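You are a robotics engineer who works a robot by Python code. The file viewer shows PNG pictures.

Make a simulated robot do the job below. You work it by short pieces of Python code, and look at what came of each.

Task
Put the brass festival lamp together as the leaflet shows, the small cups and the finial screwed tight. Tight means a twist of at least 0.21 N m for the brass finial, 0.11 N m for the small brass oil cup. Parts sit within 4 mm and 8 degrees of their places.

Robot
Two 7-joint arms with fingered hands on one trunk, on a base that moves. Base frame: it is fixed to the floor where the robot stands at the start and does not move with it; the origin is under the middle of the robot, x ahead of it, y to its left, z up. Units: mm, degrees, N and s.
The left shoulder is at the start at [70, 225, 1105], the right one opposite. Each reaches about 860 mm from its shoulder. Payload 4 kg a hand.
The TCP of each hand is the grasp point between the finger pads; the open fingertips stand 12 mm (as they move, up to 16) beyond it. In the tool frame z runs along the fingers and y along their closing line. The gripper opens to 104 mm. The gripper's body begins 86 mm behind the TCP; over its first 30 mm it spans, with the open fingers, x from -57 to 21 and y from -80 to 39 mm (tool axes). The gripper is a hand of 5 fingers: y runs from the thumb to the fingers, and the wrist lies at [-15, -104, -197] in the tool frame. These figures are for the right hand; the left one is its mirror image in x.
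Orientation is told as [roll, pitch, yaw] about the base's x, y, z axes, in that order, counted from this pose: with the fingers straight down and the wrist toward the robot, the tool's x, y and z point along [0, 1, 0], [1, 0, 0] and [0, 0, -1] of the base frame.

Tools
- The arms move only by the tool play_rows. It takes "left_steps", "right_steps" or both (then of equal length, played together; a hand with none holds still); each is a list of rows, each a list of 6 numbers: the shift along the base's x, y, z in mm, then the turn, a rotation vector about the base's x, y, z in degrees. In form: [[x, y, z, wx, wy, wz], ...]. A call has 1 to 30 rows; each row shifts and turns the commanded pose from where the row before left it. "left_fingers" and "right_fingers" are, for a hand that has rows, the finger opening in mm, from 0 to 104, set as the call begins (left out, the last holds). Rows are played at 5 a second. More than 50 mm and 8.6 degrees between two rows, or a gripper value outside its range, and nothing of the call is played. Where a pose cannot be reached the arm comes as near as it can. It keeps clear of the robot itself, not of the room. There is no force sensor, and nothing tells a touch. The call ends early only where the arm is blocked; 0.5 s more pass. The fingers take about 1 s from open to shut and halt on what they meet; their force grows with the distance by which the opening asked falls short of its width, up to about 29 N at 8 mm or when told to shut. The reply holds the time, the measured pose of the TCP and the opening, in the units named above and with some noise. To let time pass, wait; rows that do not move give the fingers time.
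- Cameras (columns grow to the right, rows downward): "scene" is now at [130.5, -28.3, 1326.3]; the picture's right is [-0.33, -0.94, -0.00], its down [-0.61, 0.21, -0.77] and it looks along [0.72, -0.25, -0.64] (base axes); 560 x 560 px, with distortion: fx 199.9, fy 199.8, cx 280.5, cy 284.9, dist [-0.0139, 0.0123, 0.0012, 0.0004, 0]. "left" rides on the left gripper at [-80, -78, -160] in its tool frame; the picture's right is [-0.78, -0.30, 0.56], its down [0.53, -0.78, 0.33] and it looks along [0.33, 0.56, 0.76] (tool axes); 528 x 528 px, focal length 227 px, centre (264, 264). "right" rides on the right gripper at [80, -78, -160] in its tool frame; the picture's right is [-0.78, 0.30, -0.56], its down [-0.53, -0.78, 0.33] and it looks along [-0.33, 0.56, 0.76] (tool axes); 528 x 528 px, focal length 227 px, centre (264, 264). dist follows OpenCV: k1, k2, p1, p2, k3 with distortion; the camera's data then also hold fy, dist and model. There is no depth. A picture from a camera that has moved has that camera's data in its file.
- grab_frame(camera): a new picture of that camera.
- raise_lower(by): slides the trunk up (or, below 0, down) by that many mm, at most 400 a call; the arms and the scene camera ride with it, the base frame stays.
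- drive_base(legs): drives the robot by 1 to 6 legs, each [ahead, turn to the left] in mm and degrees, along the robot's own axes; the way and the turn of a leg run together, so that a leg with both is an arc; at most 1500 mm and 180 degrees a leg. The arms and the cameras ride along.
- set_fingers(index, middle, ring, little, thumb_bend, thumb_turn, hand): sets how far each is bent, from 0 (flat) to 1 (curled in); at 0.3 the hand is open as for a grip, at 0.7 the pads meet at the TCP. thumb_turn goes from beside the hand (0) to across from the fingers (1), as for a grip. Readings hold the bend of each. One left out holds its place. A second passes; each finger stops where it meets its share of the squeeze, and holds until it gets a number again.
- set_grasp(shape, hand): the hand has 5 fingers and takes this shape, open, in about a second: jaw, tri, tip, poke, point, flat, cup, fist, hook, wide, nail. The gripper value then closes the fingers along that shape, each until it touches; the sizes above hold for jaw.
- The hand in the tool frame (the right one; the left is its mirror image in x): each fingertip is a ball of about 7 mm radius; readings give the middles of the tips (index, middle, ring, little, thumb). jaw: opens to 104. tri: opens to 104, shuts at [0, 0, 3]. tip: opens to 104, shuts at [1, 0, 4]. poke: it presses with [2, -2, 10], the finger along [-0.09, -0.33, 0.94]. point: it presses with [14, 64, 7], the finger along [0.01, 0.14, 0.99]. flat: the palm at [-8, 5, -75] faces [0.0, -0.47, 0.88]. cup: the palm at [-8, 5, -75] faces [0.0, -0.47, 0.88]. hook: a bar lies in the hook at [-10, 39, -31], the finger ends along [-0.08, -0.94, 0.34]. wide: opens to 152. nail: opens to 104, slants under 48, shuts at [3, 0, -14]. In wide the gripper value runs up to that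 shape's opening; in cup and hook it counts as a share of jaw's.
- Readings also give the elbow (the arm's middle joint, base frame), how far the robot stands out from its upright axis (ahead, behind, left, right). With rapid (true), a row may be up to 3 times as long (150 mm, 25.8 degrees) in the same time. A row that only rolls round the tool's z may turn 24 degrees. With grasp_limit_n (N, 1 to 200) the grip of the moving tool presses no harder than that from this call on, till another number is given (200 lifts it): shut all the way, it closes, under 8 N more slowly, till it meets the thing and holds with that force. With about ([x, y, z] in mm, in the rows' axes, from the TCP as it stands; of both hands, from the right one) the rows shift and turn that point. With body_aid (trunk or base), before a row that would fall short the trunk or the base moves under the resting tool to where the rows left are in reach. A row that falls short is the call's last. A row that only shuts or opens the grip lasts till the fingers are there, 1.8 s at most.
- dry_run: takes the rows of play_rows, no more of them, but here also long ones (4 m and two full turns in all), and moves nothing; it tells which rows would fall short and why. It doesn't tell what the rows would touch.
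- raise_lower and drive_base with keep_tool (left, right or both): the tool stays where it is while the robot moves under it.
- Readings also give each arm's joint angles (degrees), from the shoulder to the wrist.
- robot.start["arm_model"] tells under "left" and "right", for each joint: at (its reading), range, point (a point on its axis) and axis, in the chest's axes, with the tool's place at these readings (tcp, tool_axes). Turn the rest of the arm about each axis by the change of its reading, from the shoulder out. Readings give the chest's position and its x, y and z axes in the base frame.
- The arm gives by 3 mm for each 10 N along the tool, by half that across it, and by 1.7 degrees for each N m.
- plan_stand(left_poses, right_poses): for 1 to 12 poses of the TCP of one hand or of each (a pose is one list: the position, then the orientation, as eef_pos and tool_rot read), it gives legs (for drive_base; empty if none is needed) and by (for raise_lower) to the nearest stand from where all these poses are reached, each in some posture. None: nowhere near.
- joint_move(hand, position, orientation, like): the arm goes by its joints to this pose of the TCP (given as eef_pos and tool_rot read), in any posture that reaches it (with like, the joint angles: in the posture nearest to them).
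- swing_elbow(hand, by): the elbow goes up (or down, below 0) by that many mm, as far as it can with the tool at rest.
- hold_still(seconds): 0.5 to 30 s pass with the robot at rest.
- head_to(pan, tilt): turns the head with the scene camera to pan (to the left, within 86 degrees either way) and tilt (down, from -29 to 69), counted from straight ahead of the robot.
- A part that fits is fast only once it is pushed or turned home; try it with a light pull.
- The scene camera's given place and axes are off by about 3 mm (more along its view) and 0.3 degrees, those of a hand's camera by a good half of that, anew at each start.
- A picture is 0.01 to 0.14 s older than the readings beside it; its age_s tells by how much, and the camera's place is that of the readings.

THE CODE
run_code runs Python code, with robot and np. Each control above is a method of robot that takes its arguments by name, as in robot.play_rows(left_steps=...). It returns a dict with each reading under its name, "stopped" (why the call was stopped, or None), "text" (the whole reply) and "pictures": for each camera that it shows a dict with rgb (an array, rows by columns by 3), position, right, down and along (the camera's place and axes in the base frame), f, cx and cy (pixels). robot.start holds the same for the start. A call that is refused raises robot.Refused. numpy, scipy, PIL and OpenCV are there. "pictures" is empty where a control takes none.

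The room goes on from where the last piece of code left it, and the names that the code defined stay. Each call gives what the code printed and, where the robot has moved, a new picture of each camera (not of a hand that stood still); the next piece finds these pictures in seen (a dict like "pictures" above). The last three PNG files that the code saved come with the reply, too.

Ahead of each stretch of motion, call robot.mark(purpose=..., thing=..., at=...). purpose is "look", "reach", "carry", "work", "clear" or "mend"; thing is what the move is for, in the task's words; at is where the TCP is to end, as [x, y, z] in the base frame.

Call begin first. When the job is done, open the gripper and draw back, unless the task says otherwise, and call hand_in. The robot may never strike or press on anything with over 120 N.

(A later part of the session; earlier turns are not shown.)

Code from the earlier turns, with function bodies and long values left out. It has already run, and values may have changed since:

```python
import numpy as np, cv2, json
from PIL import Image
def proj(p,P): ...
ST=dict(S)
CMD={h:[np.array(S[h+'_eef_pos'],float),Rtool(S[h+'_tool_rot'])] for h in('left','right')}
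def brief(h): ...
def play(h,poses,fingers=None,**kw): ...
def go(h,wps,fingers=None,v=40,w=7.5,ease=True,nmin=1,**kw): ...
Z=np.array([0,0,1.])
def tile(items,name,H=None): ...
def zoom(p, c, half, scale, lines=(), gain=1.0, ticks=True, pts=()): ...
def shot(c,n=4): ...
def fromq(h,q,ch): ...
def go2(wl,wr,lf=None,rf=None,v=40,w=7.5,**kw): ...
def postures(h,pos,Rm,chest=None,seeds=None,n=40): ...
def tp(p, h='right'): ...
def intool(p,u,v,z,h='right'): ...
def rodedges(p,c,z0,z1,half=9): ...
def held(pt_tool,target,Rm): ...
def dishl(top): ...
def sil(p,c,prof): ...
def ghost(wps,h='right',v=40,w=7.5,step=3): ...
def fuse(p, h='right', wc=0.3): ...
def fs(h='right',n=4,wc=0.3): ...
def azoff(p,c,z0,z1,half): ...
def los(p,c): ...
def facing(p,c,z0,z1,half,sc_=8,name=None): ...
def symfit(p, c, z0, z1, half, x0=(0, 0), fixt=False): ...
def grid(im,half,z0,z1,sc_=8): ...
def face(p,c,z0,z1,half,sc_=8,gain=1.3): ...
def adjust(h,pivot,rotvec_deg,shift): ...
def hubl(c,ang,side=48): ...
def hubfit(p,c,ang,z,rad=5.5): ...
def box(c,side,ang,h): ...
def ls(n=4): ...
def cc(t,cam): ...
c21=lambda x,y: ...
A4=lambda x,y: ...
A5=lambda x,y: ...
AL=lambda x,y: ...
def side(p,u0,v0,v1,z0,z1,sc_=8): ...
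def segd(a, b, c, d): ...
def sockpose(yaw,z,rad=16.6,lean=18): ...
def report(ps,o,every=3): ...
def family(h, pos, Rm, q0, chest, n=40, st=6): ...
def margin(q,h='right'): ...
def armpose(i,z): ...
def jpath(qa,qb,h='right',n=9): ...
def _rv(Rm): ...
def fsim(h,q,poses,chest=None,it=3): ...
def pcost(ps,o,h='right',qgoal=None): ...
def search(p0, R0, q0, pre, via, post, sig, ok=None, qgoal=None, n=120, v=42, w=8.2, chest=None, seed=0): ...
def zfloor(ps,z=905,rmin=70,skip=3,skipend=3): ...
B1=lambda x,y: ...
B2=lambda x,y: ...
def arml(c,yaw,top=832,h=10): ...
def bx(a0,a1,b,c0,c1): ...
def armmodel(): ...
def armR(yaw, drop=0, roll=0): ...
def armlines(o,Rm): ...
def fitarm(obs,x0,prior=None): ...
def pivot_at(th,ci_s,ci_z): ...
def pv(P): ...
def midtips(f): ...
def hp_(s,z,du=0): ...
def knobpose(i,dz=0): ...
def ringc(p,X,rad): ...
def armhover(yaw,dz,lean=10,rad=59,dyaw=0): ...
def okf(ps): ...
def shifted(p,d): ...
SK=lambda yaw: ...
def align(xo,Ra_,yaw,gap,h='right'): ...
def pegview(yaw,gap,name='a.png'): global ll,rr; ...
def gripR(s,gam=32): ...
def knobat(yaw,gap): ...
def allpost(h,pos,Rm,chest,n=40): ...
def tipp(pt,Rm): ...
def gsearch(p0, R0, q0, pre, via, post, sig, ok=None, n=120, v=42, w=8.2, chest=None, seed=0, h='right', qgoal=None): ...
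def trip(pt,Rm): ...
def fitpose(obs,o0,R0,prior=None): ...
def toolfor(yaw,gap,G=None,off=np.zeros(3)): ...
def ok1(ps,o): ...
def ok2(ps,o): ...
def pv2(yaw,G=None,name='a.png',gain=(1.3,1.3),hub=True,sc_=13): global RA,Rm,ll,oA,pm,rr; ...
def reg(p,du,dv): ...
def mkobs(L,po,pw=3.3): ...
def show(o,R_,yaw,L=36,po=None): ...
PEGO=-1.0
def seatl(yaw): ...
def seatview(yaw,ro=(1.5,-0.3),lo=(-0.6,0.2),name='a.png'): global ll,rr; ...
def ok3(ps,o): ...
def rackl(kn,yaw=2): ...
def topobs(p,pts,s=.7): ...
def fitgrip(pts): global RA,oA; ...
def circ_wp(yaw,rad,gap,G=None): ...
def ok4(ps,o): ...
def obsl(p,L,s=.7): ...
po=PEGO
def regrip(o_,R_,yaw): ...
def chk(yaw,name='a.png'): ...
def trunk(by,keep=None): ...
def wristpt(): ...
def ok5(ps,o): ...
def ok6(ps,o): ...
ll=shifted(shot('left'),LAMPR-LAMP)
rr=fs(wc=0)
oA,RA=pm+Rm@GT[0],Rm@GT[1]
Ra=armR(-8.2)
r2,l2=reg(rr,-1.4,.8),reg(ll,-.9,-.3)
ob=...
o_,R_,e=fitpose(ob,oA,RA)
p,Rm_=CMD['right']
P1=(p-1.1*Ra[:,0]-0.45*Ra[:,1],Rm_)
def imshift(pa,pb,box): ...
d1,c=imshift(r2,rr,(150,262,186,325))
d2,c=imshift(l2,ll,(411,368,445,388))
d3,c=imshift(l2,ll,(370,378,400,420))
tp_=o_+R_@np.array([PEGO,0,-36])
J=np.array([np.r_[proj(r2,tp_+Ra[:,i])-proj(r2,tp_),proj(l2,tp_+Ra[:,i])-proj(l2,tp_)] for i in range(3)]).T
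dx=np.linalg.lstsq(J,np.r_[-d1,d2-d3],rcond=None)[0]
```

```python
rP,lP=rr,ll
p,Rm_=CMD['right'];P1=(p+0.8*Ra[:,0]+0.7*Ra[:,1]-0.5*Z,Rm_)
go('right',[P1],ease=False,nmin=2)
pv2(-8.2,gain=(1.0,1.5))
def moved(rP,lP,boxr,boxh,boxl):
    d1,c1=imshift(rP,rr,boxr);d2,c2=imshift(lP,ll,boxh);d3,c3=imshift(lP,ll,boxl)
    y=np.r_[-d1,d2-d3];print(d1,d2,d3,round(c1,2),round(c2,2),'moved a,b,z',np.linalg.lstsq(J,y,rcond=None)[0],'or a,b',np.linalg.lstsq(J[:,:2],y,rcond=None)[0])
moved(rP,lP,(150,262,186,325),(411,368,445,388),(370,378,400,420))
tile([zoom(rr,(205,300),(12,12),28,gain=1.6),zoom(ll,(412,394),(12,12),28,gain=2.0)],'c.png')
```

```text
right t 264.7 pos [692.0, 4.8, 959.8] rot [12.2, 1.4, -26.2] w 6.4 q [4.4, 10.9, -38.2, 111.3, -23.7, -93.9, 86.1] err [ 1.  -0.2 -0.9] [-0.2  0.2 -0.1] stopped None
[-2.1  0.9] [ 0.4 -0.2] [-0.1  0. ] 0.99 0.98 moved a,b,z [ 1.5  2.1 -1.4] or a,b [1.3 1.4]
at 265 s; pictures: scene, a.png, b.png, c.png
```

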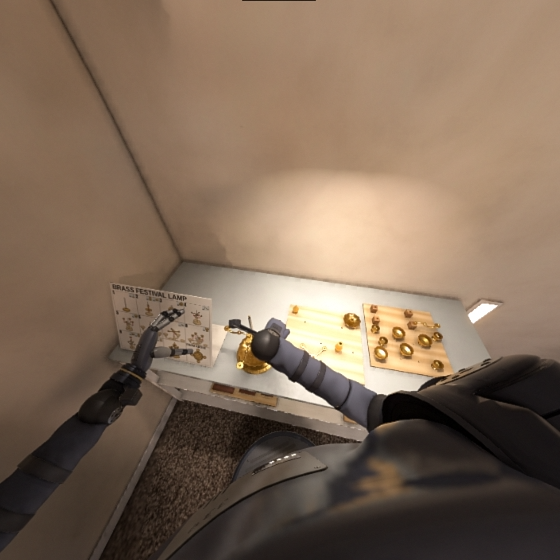

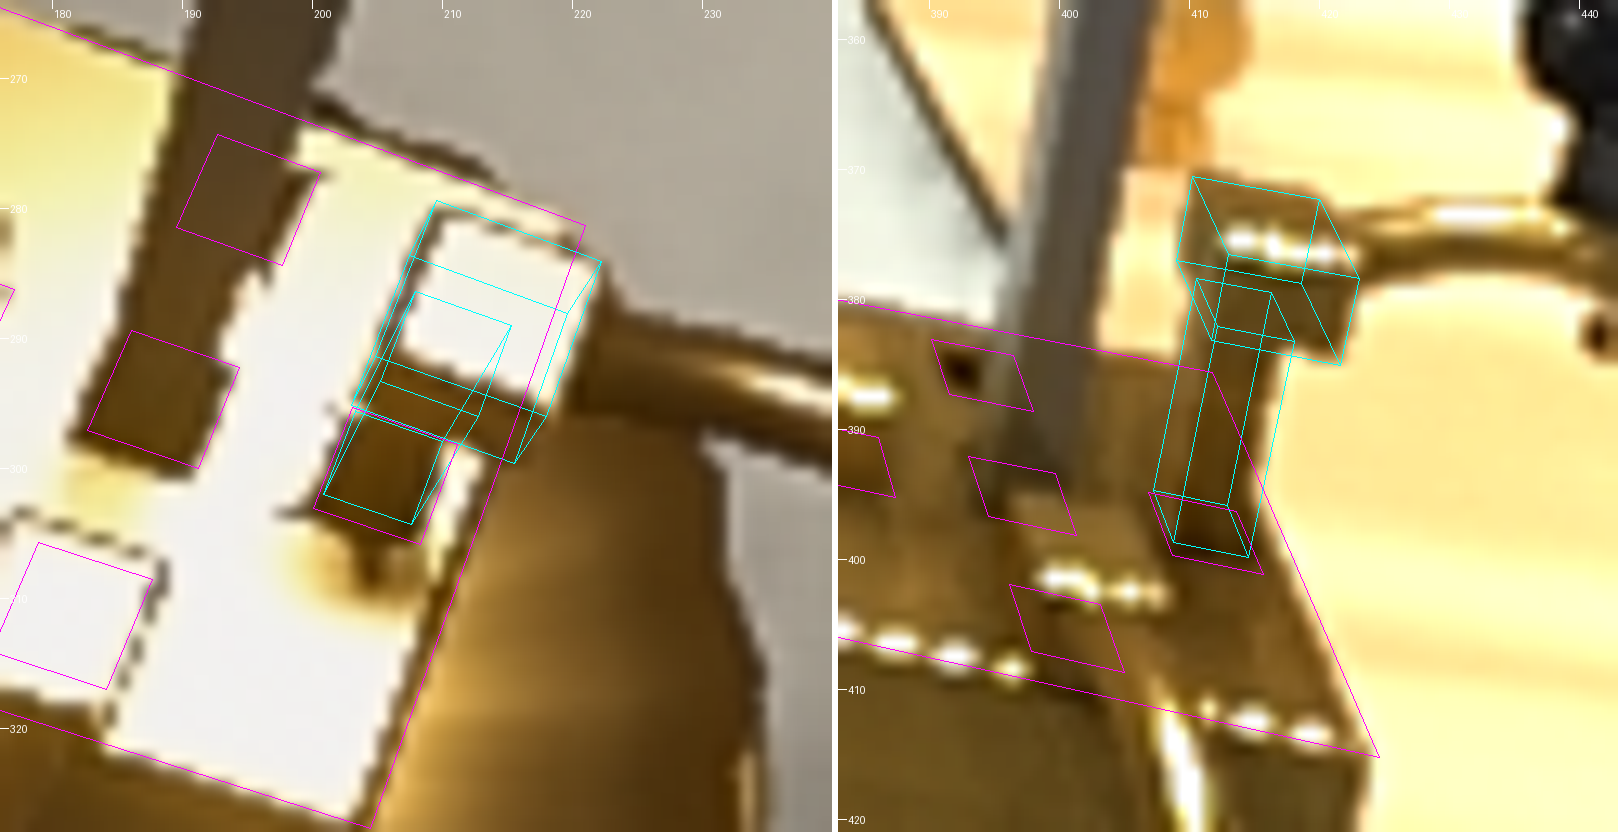

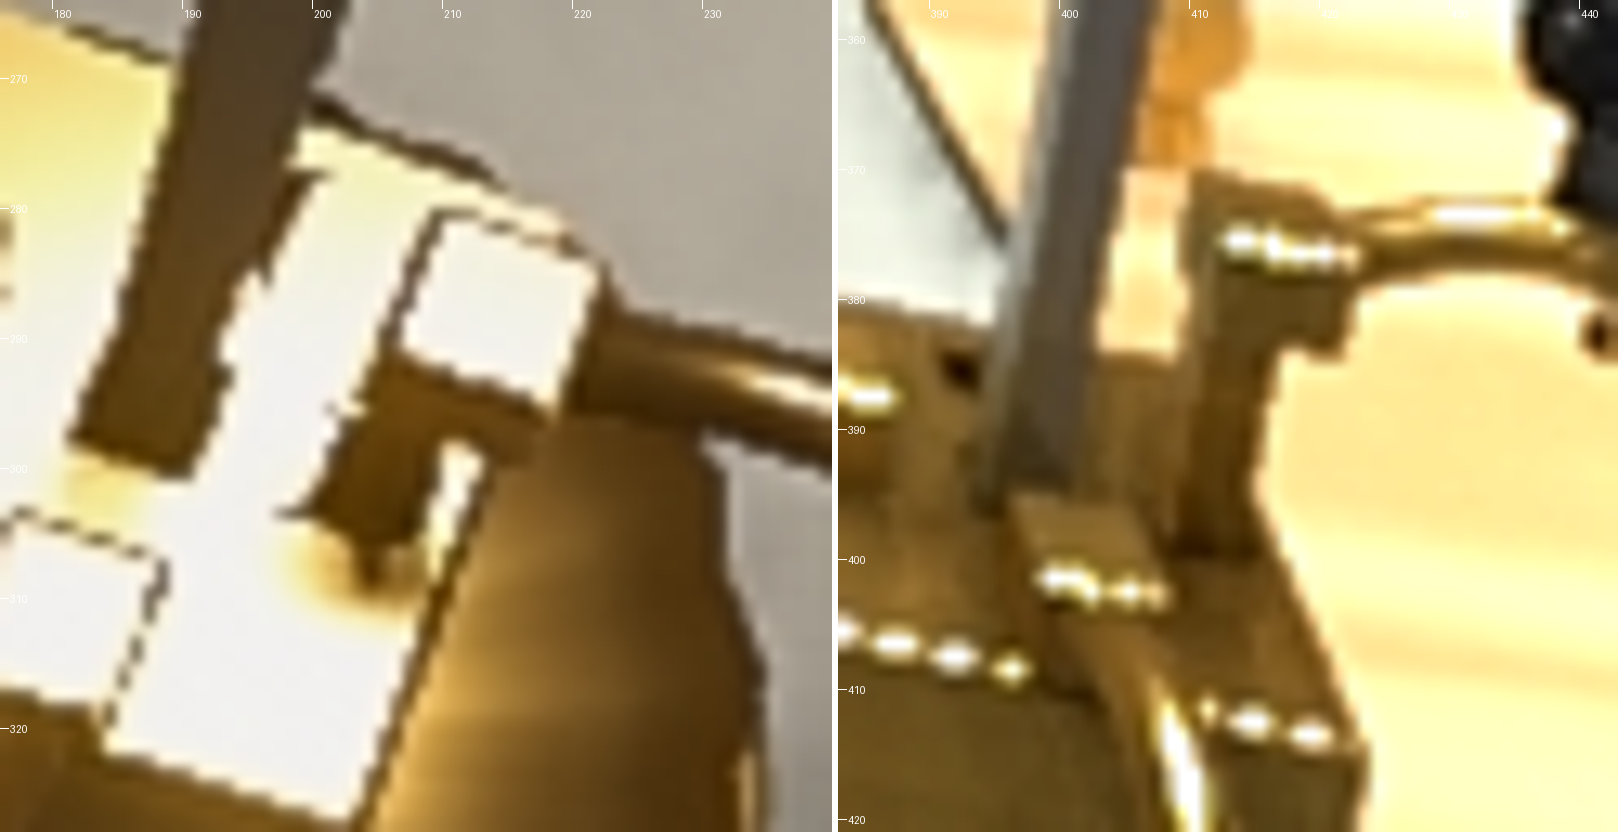

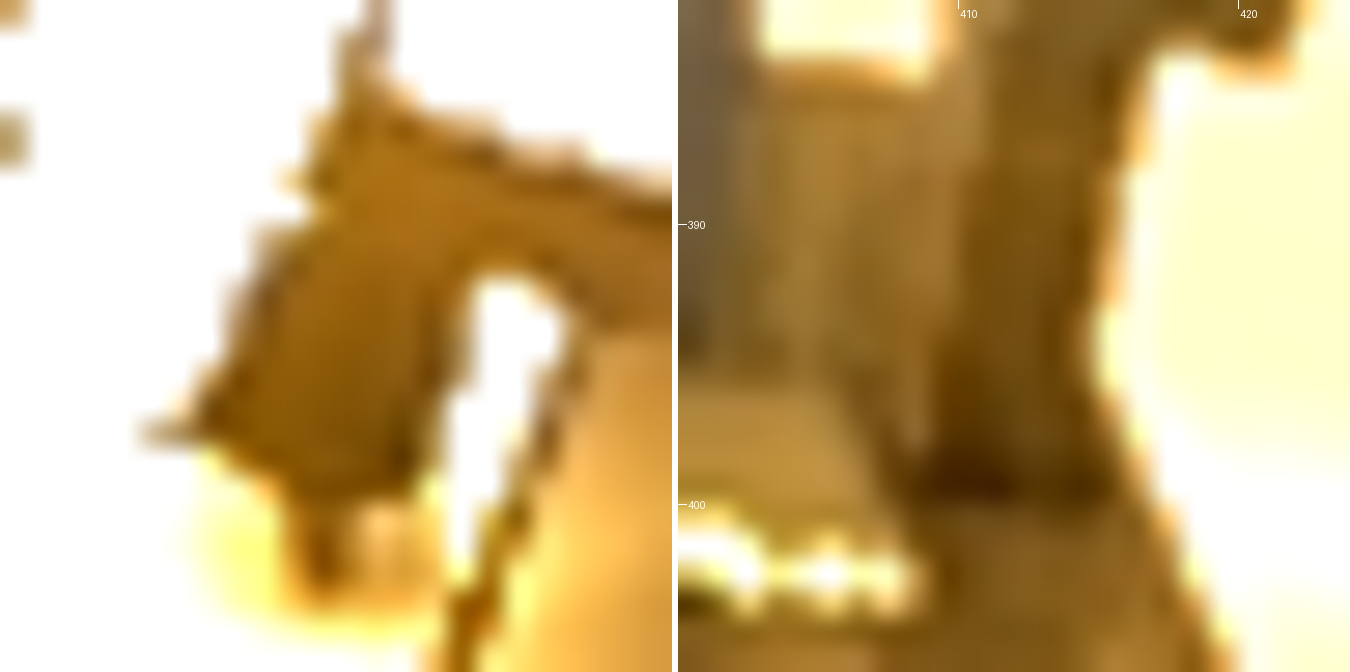

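```python
rP,lP=rr,ll
p,Rm_=CMD['right'];P1=(p-0.2*Ra[:,0]-0.25*Ra[:,1],Rm_)
go('right',[P1],ease=False,nmin=1)
pv2(-8.2,gain=(1.0,1.5))
moved(rP,lP,(150,262,186,325),(411,368,445,388),(370,378,400,420))
tile([zoom(rr,(205,300),(12,12),28,gain=1.6),zoom(ll,(412,394),(12,12),28,gain=2.0)],'c.png')
```

```text
right t 264.9 pos [692.0, 4.7, 959.8] rot [12.2, 1.4, -26.2] w 6.4 q [4.4, 10.9, -38.1, 111.3, -23.6, -93.9, 86.1] err [ 1.2 -0.5 -0.9] [-0.2  0.2 -0.1] stopped None
[-0. -0.] [ 0. -0.] [ 0. -0.] 1.0 0.99 moved a,b,z [-0. -0.  0.] or a,b [0. 0.]
at 265 s; pictures: scene, a.png, b.png, c.png
```

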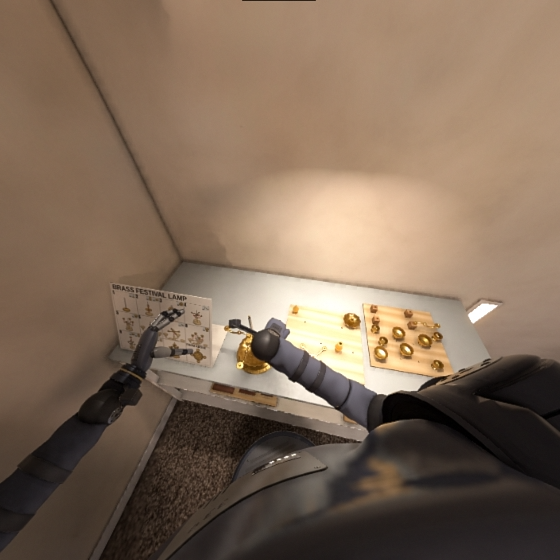

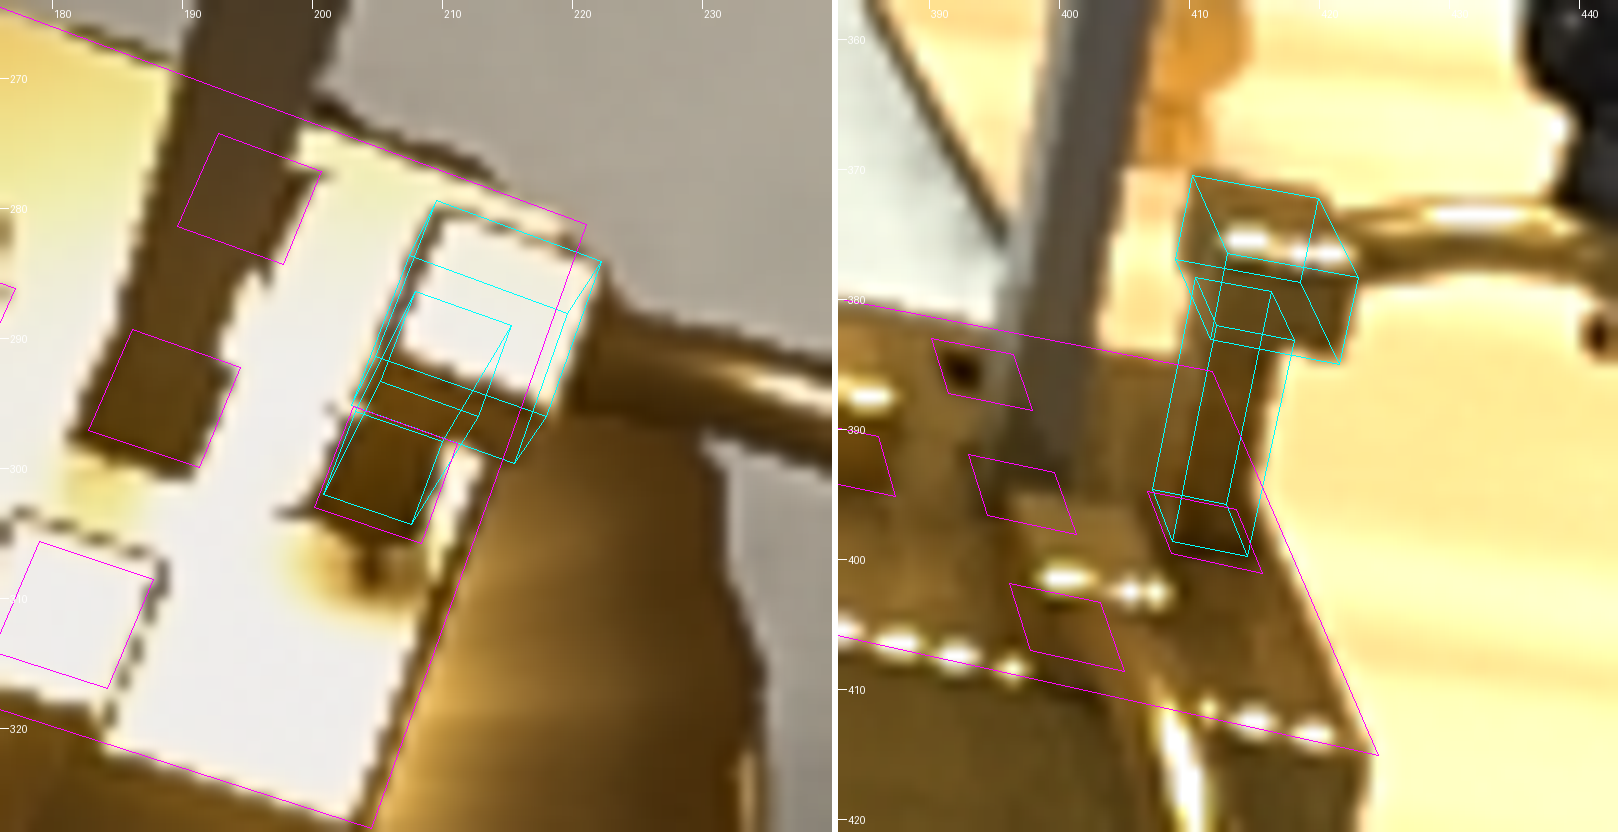

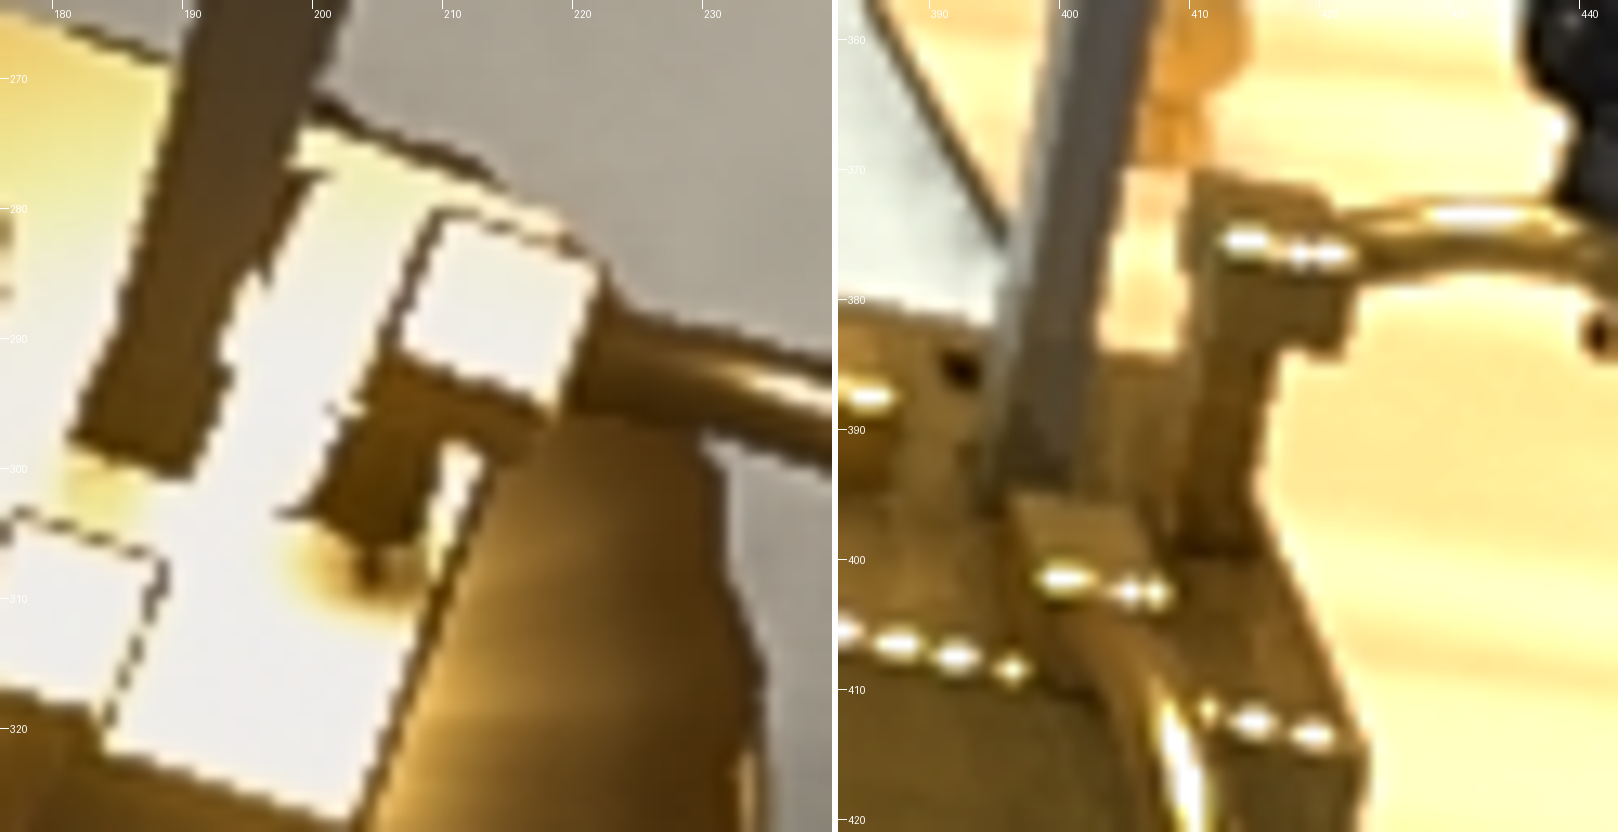

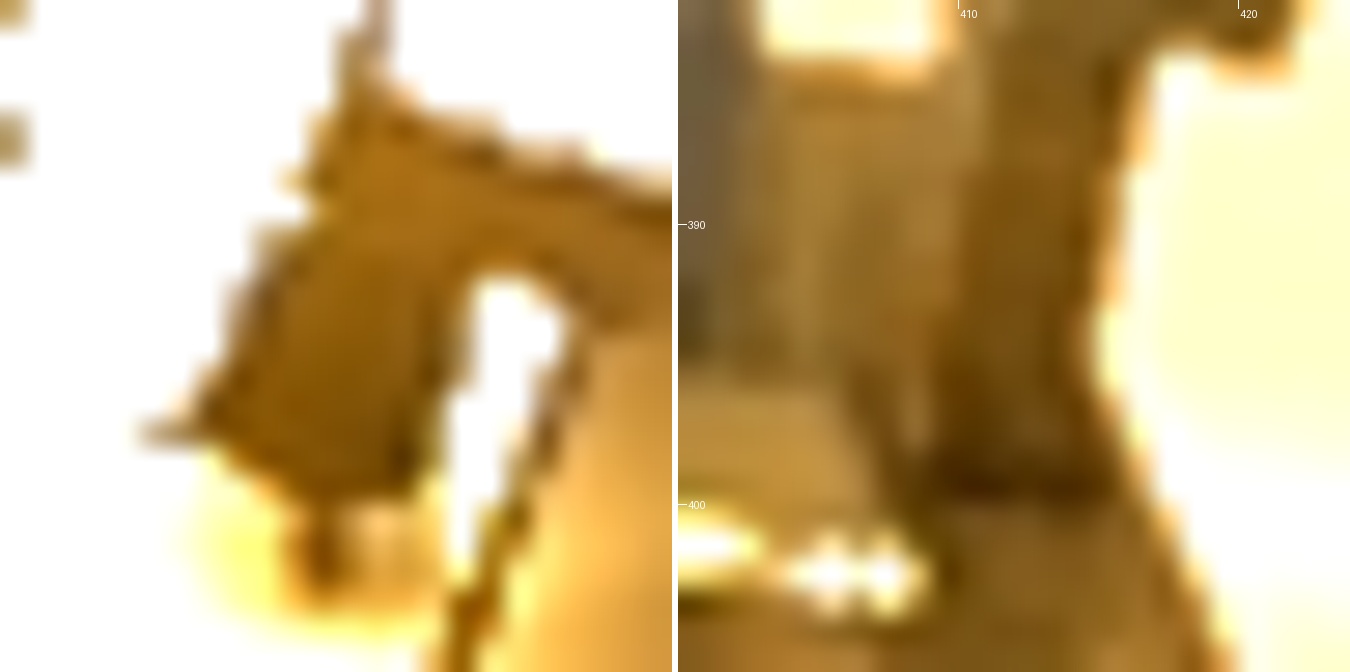

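```python
rP,lP=rr,ll
p,Rm_=CMD['right'];p1=p-0.3*Ra[:,0]-0.2*Ra[:,1]
robot.mark(purpose='carry',thing='S-arm',at=(p1-26*Z).round().tolist())
play('right',[(p1-z*Z,Rm_) for z in(.8,1.8,2.9,4)]);brief('right')
pv2(-8.2,gain=(1.0,1.5))
moved(rP,lP,(150,262,186,325),(411,368,445,388),(370,378,400,420))
print('arm in right cam',imshift(rP,rr,(207,281,240,296)))
```

```text
right t 266.0 pos [690.6, 5.1, 956.8] rot [12.2, 1.2, -26.2] w 6.5 q [4.2, 10.9, -38.2, 110.9, -23.8, -93.4, 86.4] err [-0.2 -0.5  0.1] [-0.3  0.  -0.1] stopped None
[-1.  -1.7] [0.1 1.5] [-0.8  0. ] 0.98 0.93 moved a,b,z [ 1.3 -0.6 -1.6] or a,b [ 1.1 -1.4]
arm in right cam (array([ 0.7, -0. ]), 0.9832677868871883)
at 266 s; pictures: scene, a.png, b.png
```

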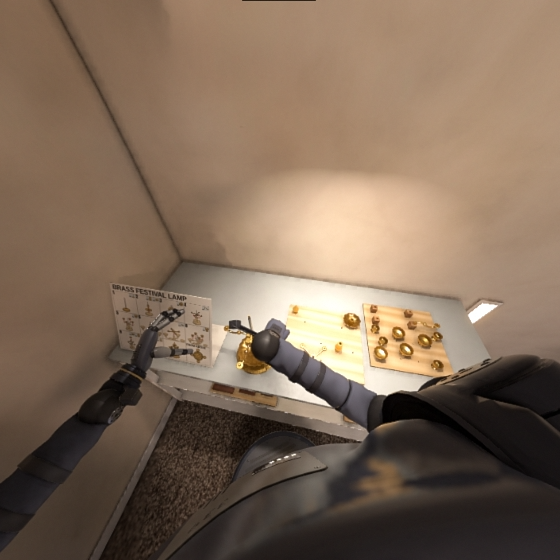

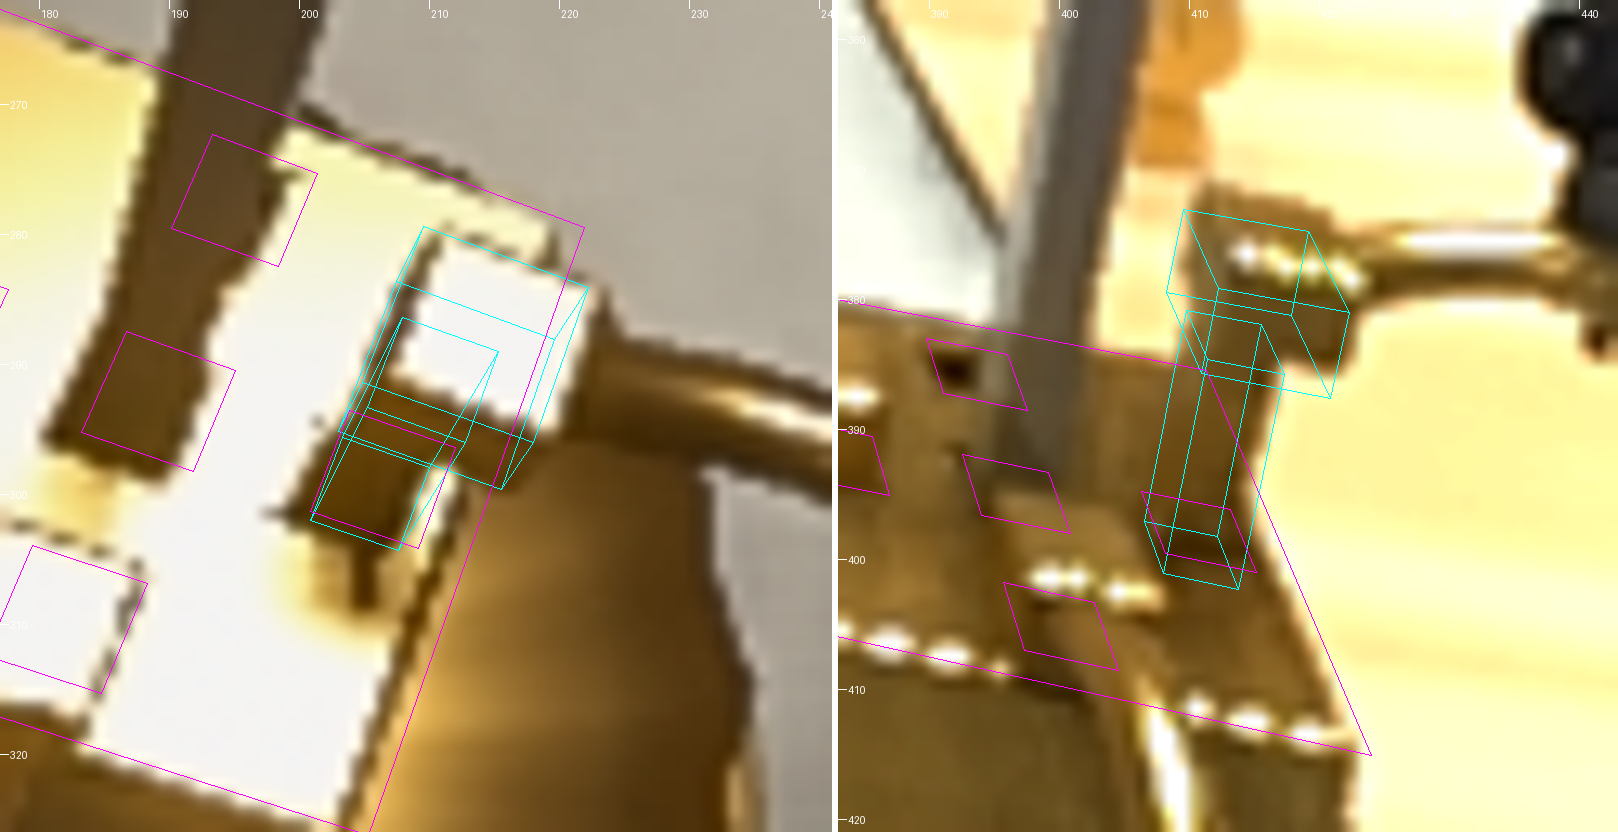

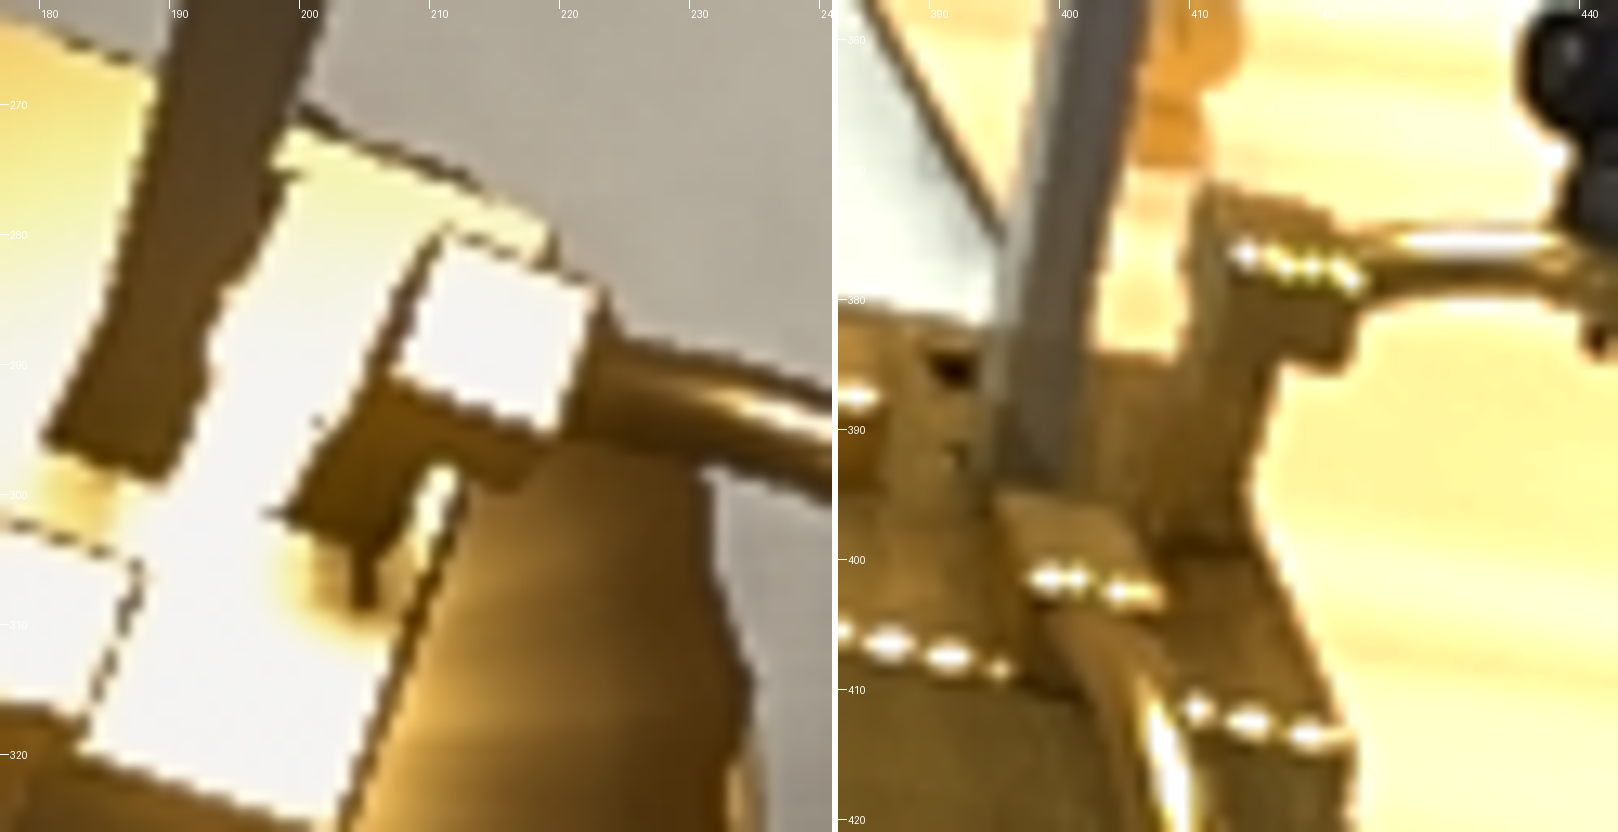

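```python
rP,lP=rr,ll
p,Rm_=CMD['right'];p1=p-1.2*Ra[:,0]
play('right',[(p+(p1-p)*k,Rm_) for k in(.5,1)]);brief('right')
pv2(-8.2,gain=(1.0,1.5))
moved(rP,lP,(150,262,186,325),(411,368,445,388),(370,378,400,420))
print('arm in right cam',imshift(rP,rr,(207,281,240,296)))
```

```text
right t 266.6 pos [690.2, 4.3, 957.4] rot [12.2, 1.3, -26.3] w 6.5 q [4.3, 10.8, -38.2, 110.9, -23.9, -93.5, 86.3] err [-1.  -2.4  0.7] [-0.2  0.1 -0.2] stopped None
[ 0.6 -0. ] [-0.3 -0. ] [-0.1  0. ] 0.99 0.99 moved a,b,z [-0.5 -0.4  0.3] or a,b [-0.4 -0.2]
arm in right cam (array([0.1, 0.1]), 0.9950229753637163)
at 267 s; pictures: scene, a.png, b.png
```

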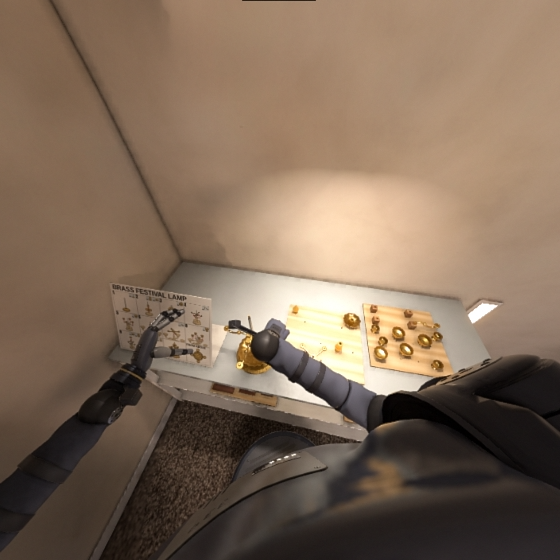

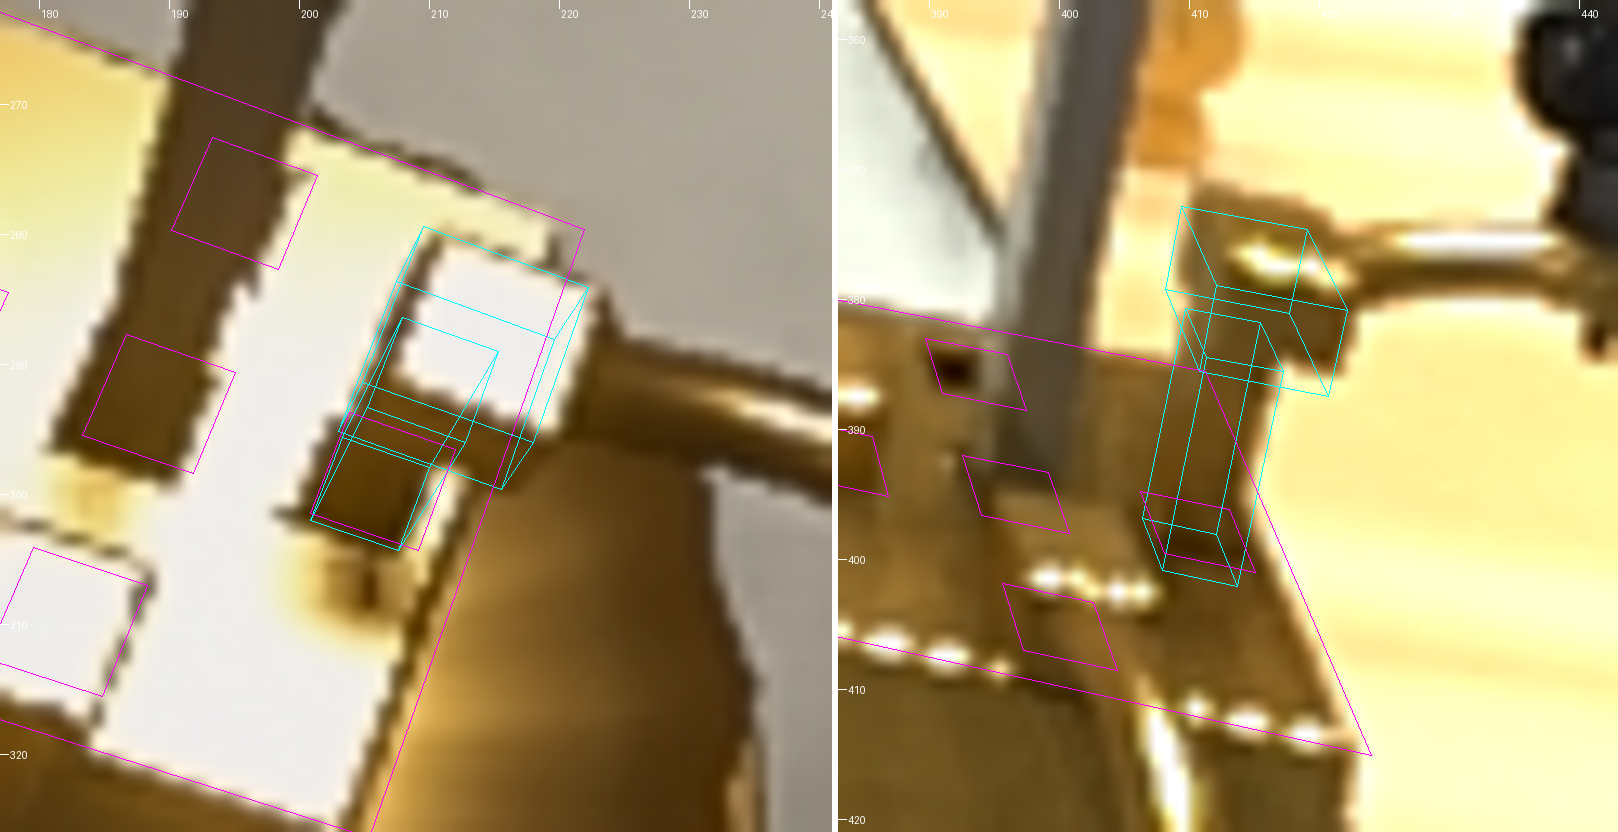

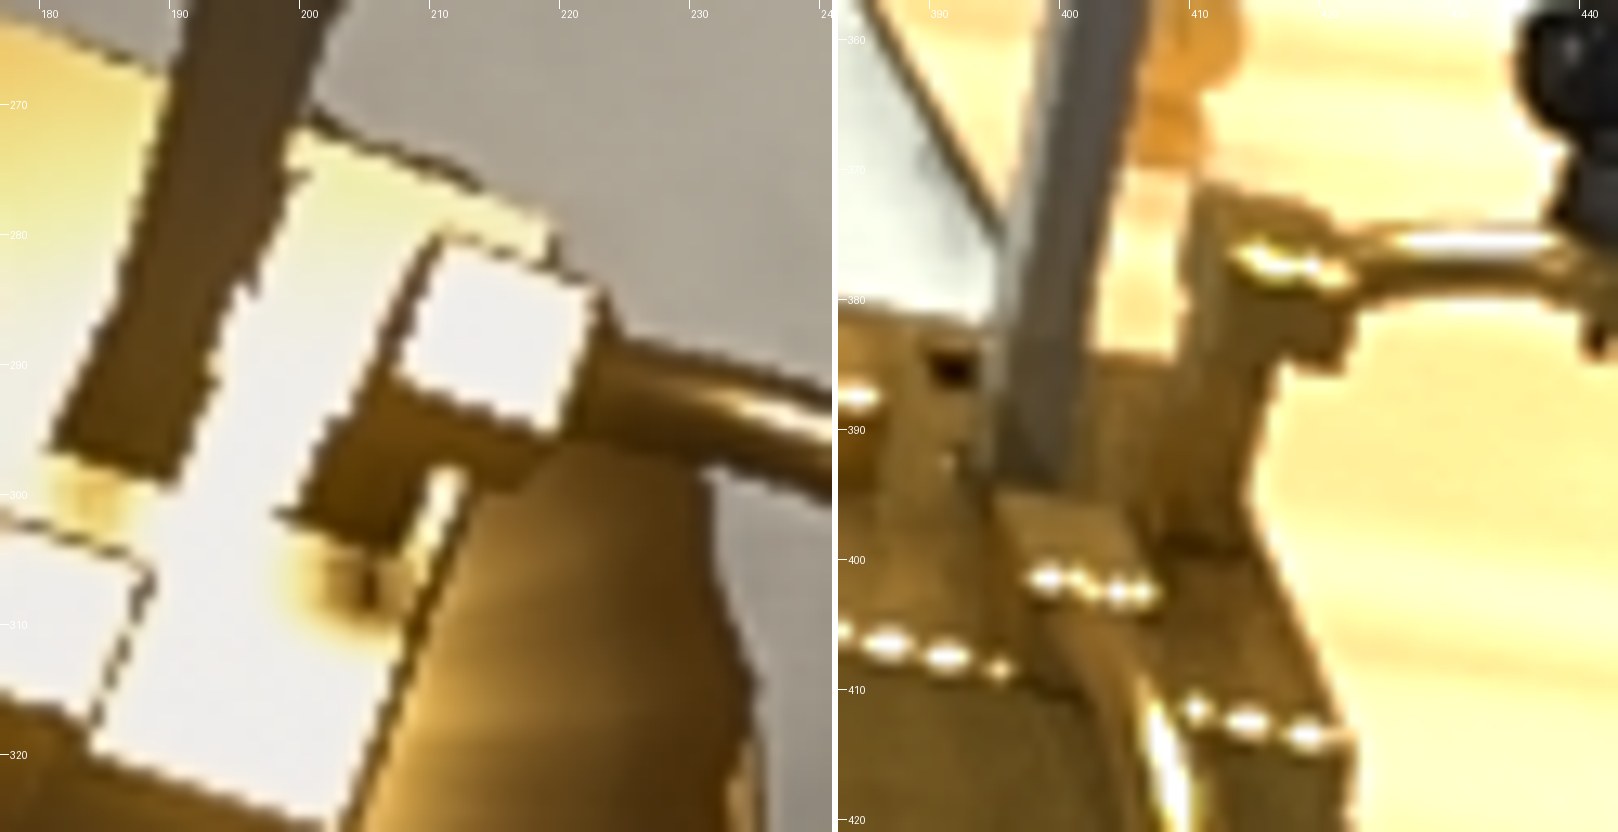

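```python
rP,lP=rr,ll
p,Rm_=CMD['right']
play('right',[(p+Ra@np.array(d),Rm_) for d in[(-.6,1.2,0),(-.9,0,-.1),(-1.1,-1.2,-.2),(-1.3,0,-.3),(-1.3,.8,-.4),(-1.3,0,-.5)]]);brief('right')
pv2(-8.2,gain=(1.0,1.5))
moved(rP,lP,(150,262,186,325),(411,368,445,388),(370,378,400,420))
print('arm in right cam',imshift(rP,rr,(207,281,240,296)))
```

```text
right t 268.1 pos [691.5, 4.7, 957.8] rot [12.1, 1.2, -26.3] w 6.6 q [4.5, 10.5, -38.3, 110.6, -24.1, -93.7, 86.2] err [-0.1 -3.2  1.6] [-0.3  0.1 -0.2] stopped None
[0.8 0.4] [-0.8 -0.2] [-0.5 -0. ] 0.99 0.98 moved a,b,z [-0.7 -0.1  0.4] or a,b [-0.6  0. ]
arm in right cam (array([0.2, 0.5]), 0.9803319940814145)
at 268 s; pictures: scene, a.png, b.png
```

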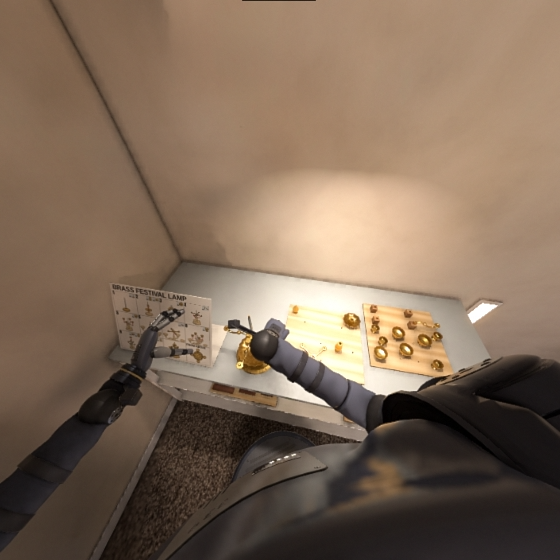

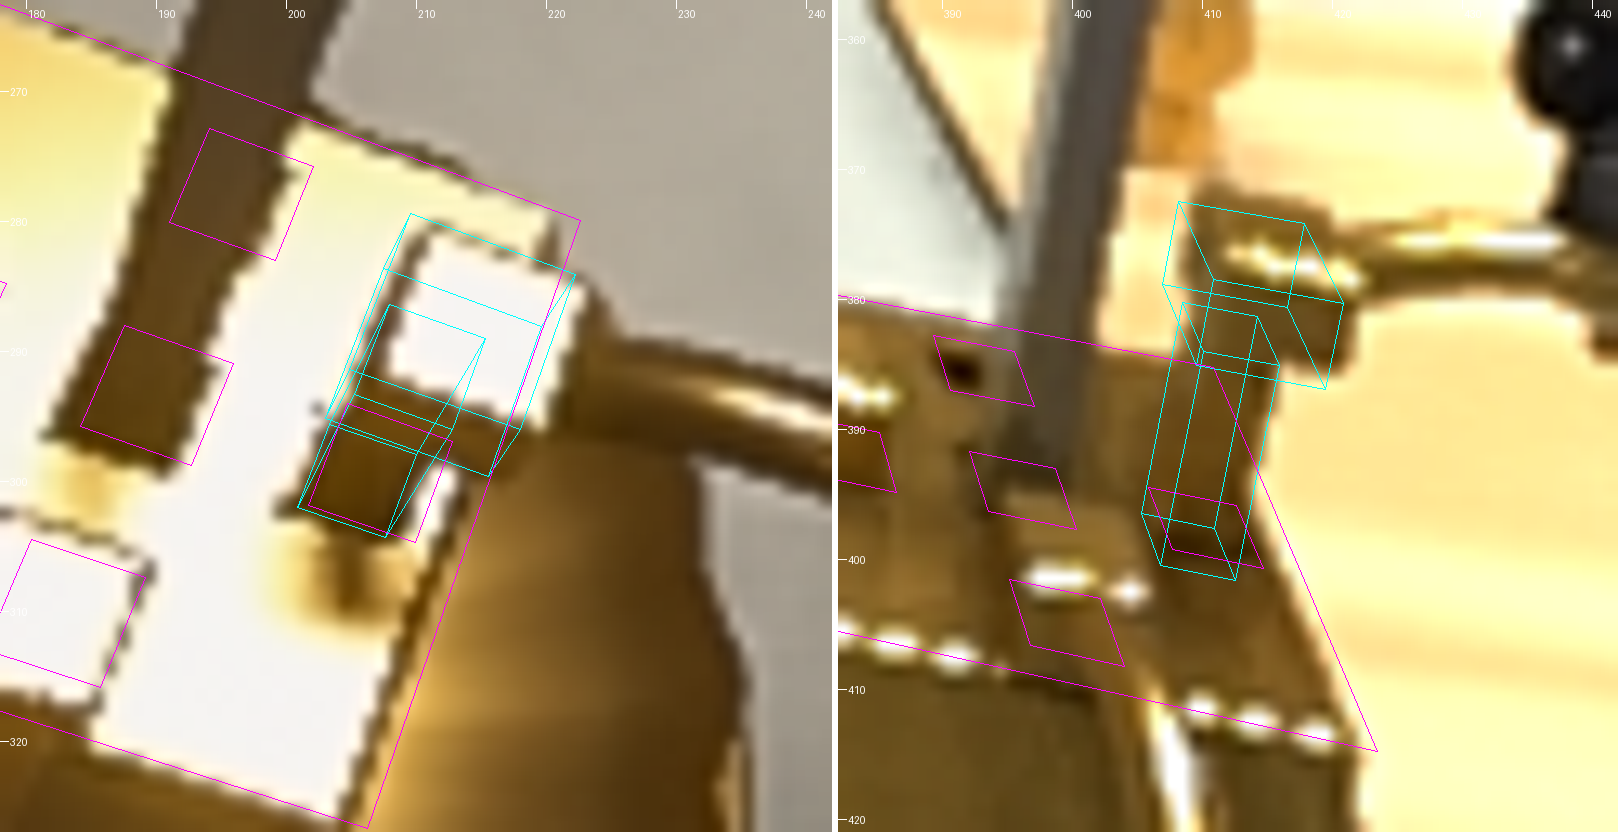

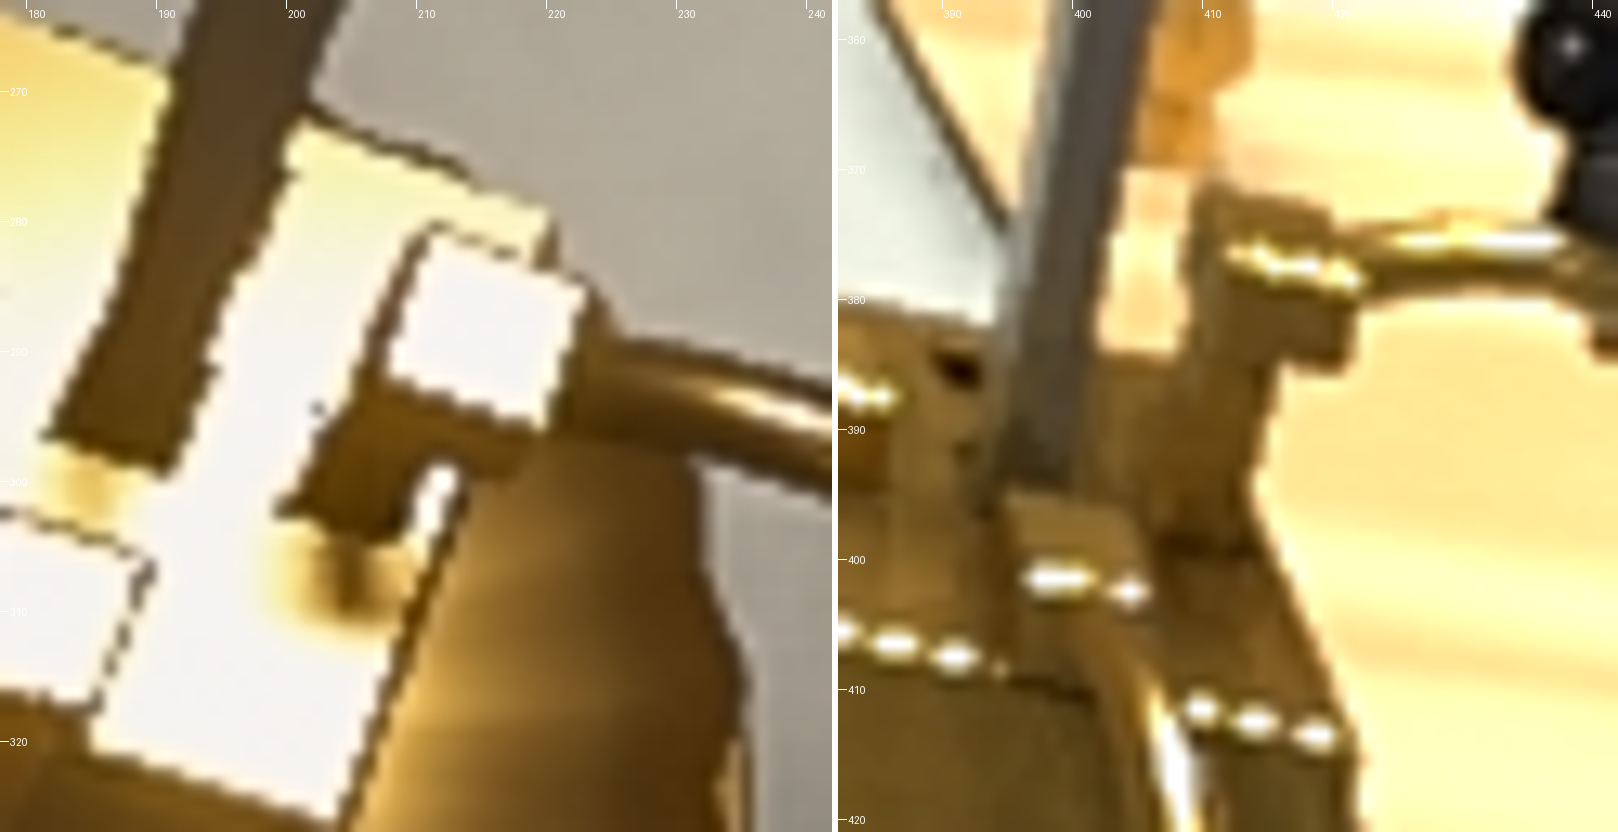

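```python
print(ST['text'])
Image.fromarray(np.clip(ll['rgb']*1.3,0,255).astype(np.uint8)).resize((1056,1056),Image.BICUBIC).save('a.png')
sc=shot('scene');zoom(sc,(265,345),(60,50),9,gain=1.2).save('b.png')
print(imshift(lP,ll,(20,280,270,520)),imshift(lP,ll,(430,420,520,500)))
```

```text
t: 268.1
left_eef_pos: [652.4, 237.4, 1086.5]
left_tool_rot: [-49.1, -37.4, 18.1]
left_width: 103.8
left_shape: jaw
left_bend: [0.3, 0.3, 0.3, 0.3, 0.3, 0.97]
left_fingertips: [[-6.4, 57.5, 2.2], [11.4, 58.9, 3.7], [28.0, 60.0, -0.4], [42.9, 57.0, -18.1], [0.0, -58.3, 1.8]]
left_joint angles: [5.3, 49.7, -38.1, 109.1, 37.0, 6.6, 41.5]
left_elbow: [163.2, 428.6, 1181.5]
right_eef_pos: [691.5, 4.7, 957.8]
right_tool_rot: [12.1, 1.2, -26.3]
right_width: 6.6
right_shape: tri
right_bend: [0.69, 0.67, 1.0, 1.0, 0.67, 1.0]
right_fingertips: [[8.6, 9.3, 3.7], [-8.8, 11.7, 3.7], [-24.6, -3.9, -64.9], [-36.8, -5.0, -69.6], [-0.7, -10.9, 3.4]]
right_joint angles: [4.5, 10.5, -38.3, 110.6, -24.1, -93.7, 86.2]
right_elbow: [433.9, -265.5, 1076.6]
right joints allow a turn about the tool's z of: [40.0, -110.0]
trunk travel left (down, up): [-896.0, 44.0]
robot x, y, heading: [234.0, -49.9, 20.8]
stands out: [566.0, 270.0, 549.0, 342.0]
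chest position: [231.5, -50.9, 1400.1]
chest axes: [[0.9342, 0.3569, 0.0008], [-0.3569, 0.9342, 0.0007], [-0.0005, -0.0009, 1.0]]
head pan, tilt: [-21.9, 47.9]
(array([-0.1,  0. ]), 0.9982169357765882) (array([-0.4, -0.1]), 0.9937734616325203)
at 268 s; pictures: a.png, b.png
```

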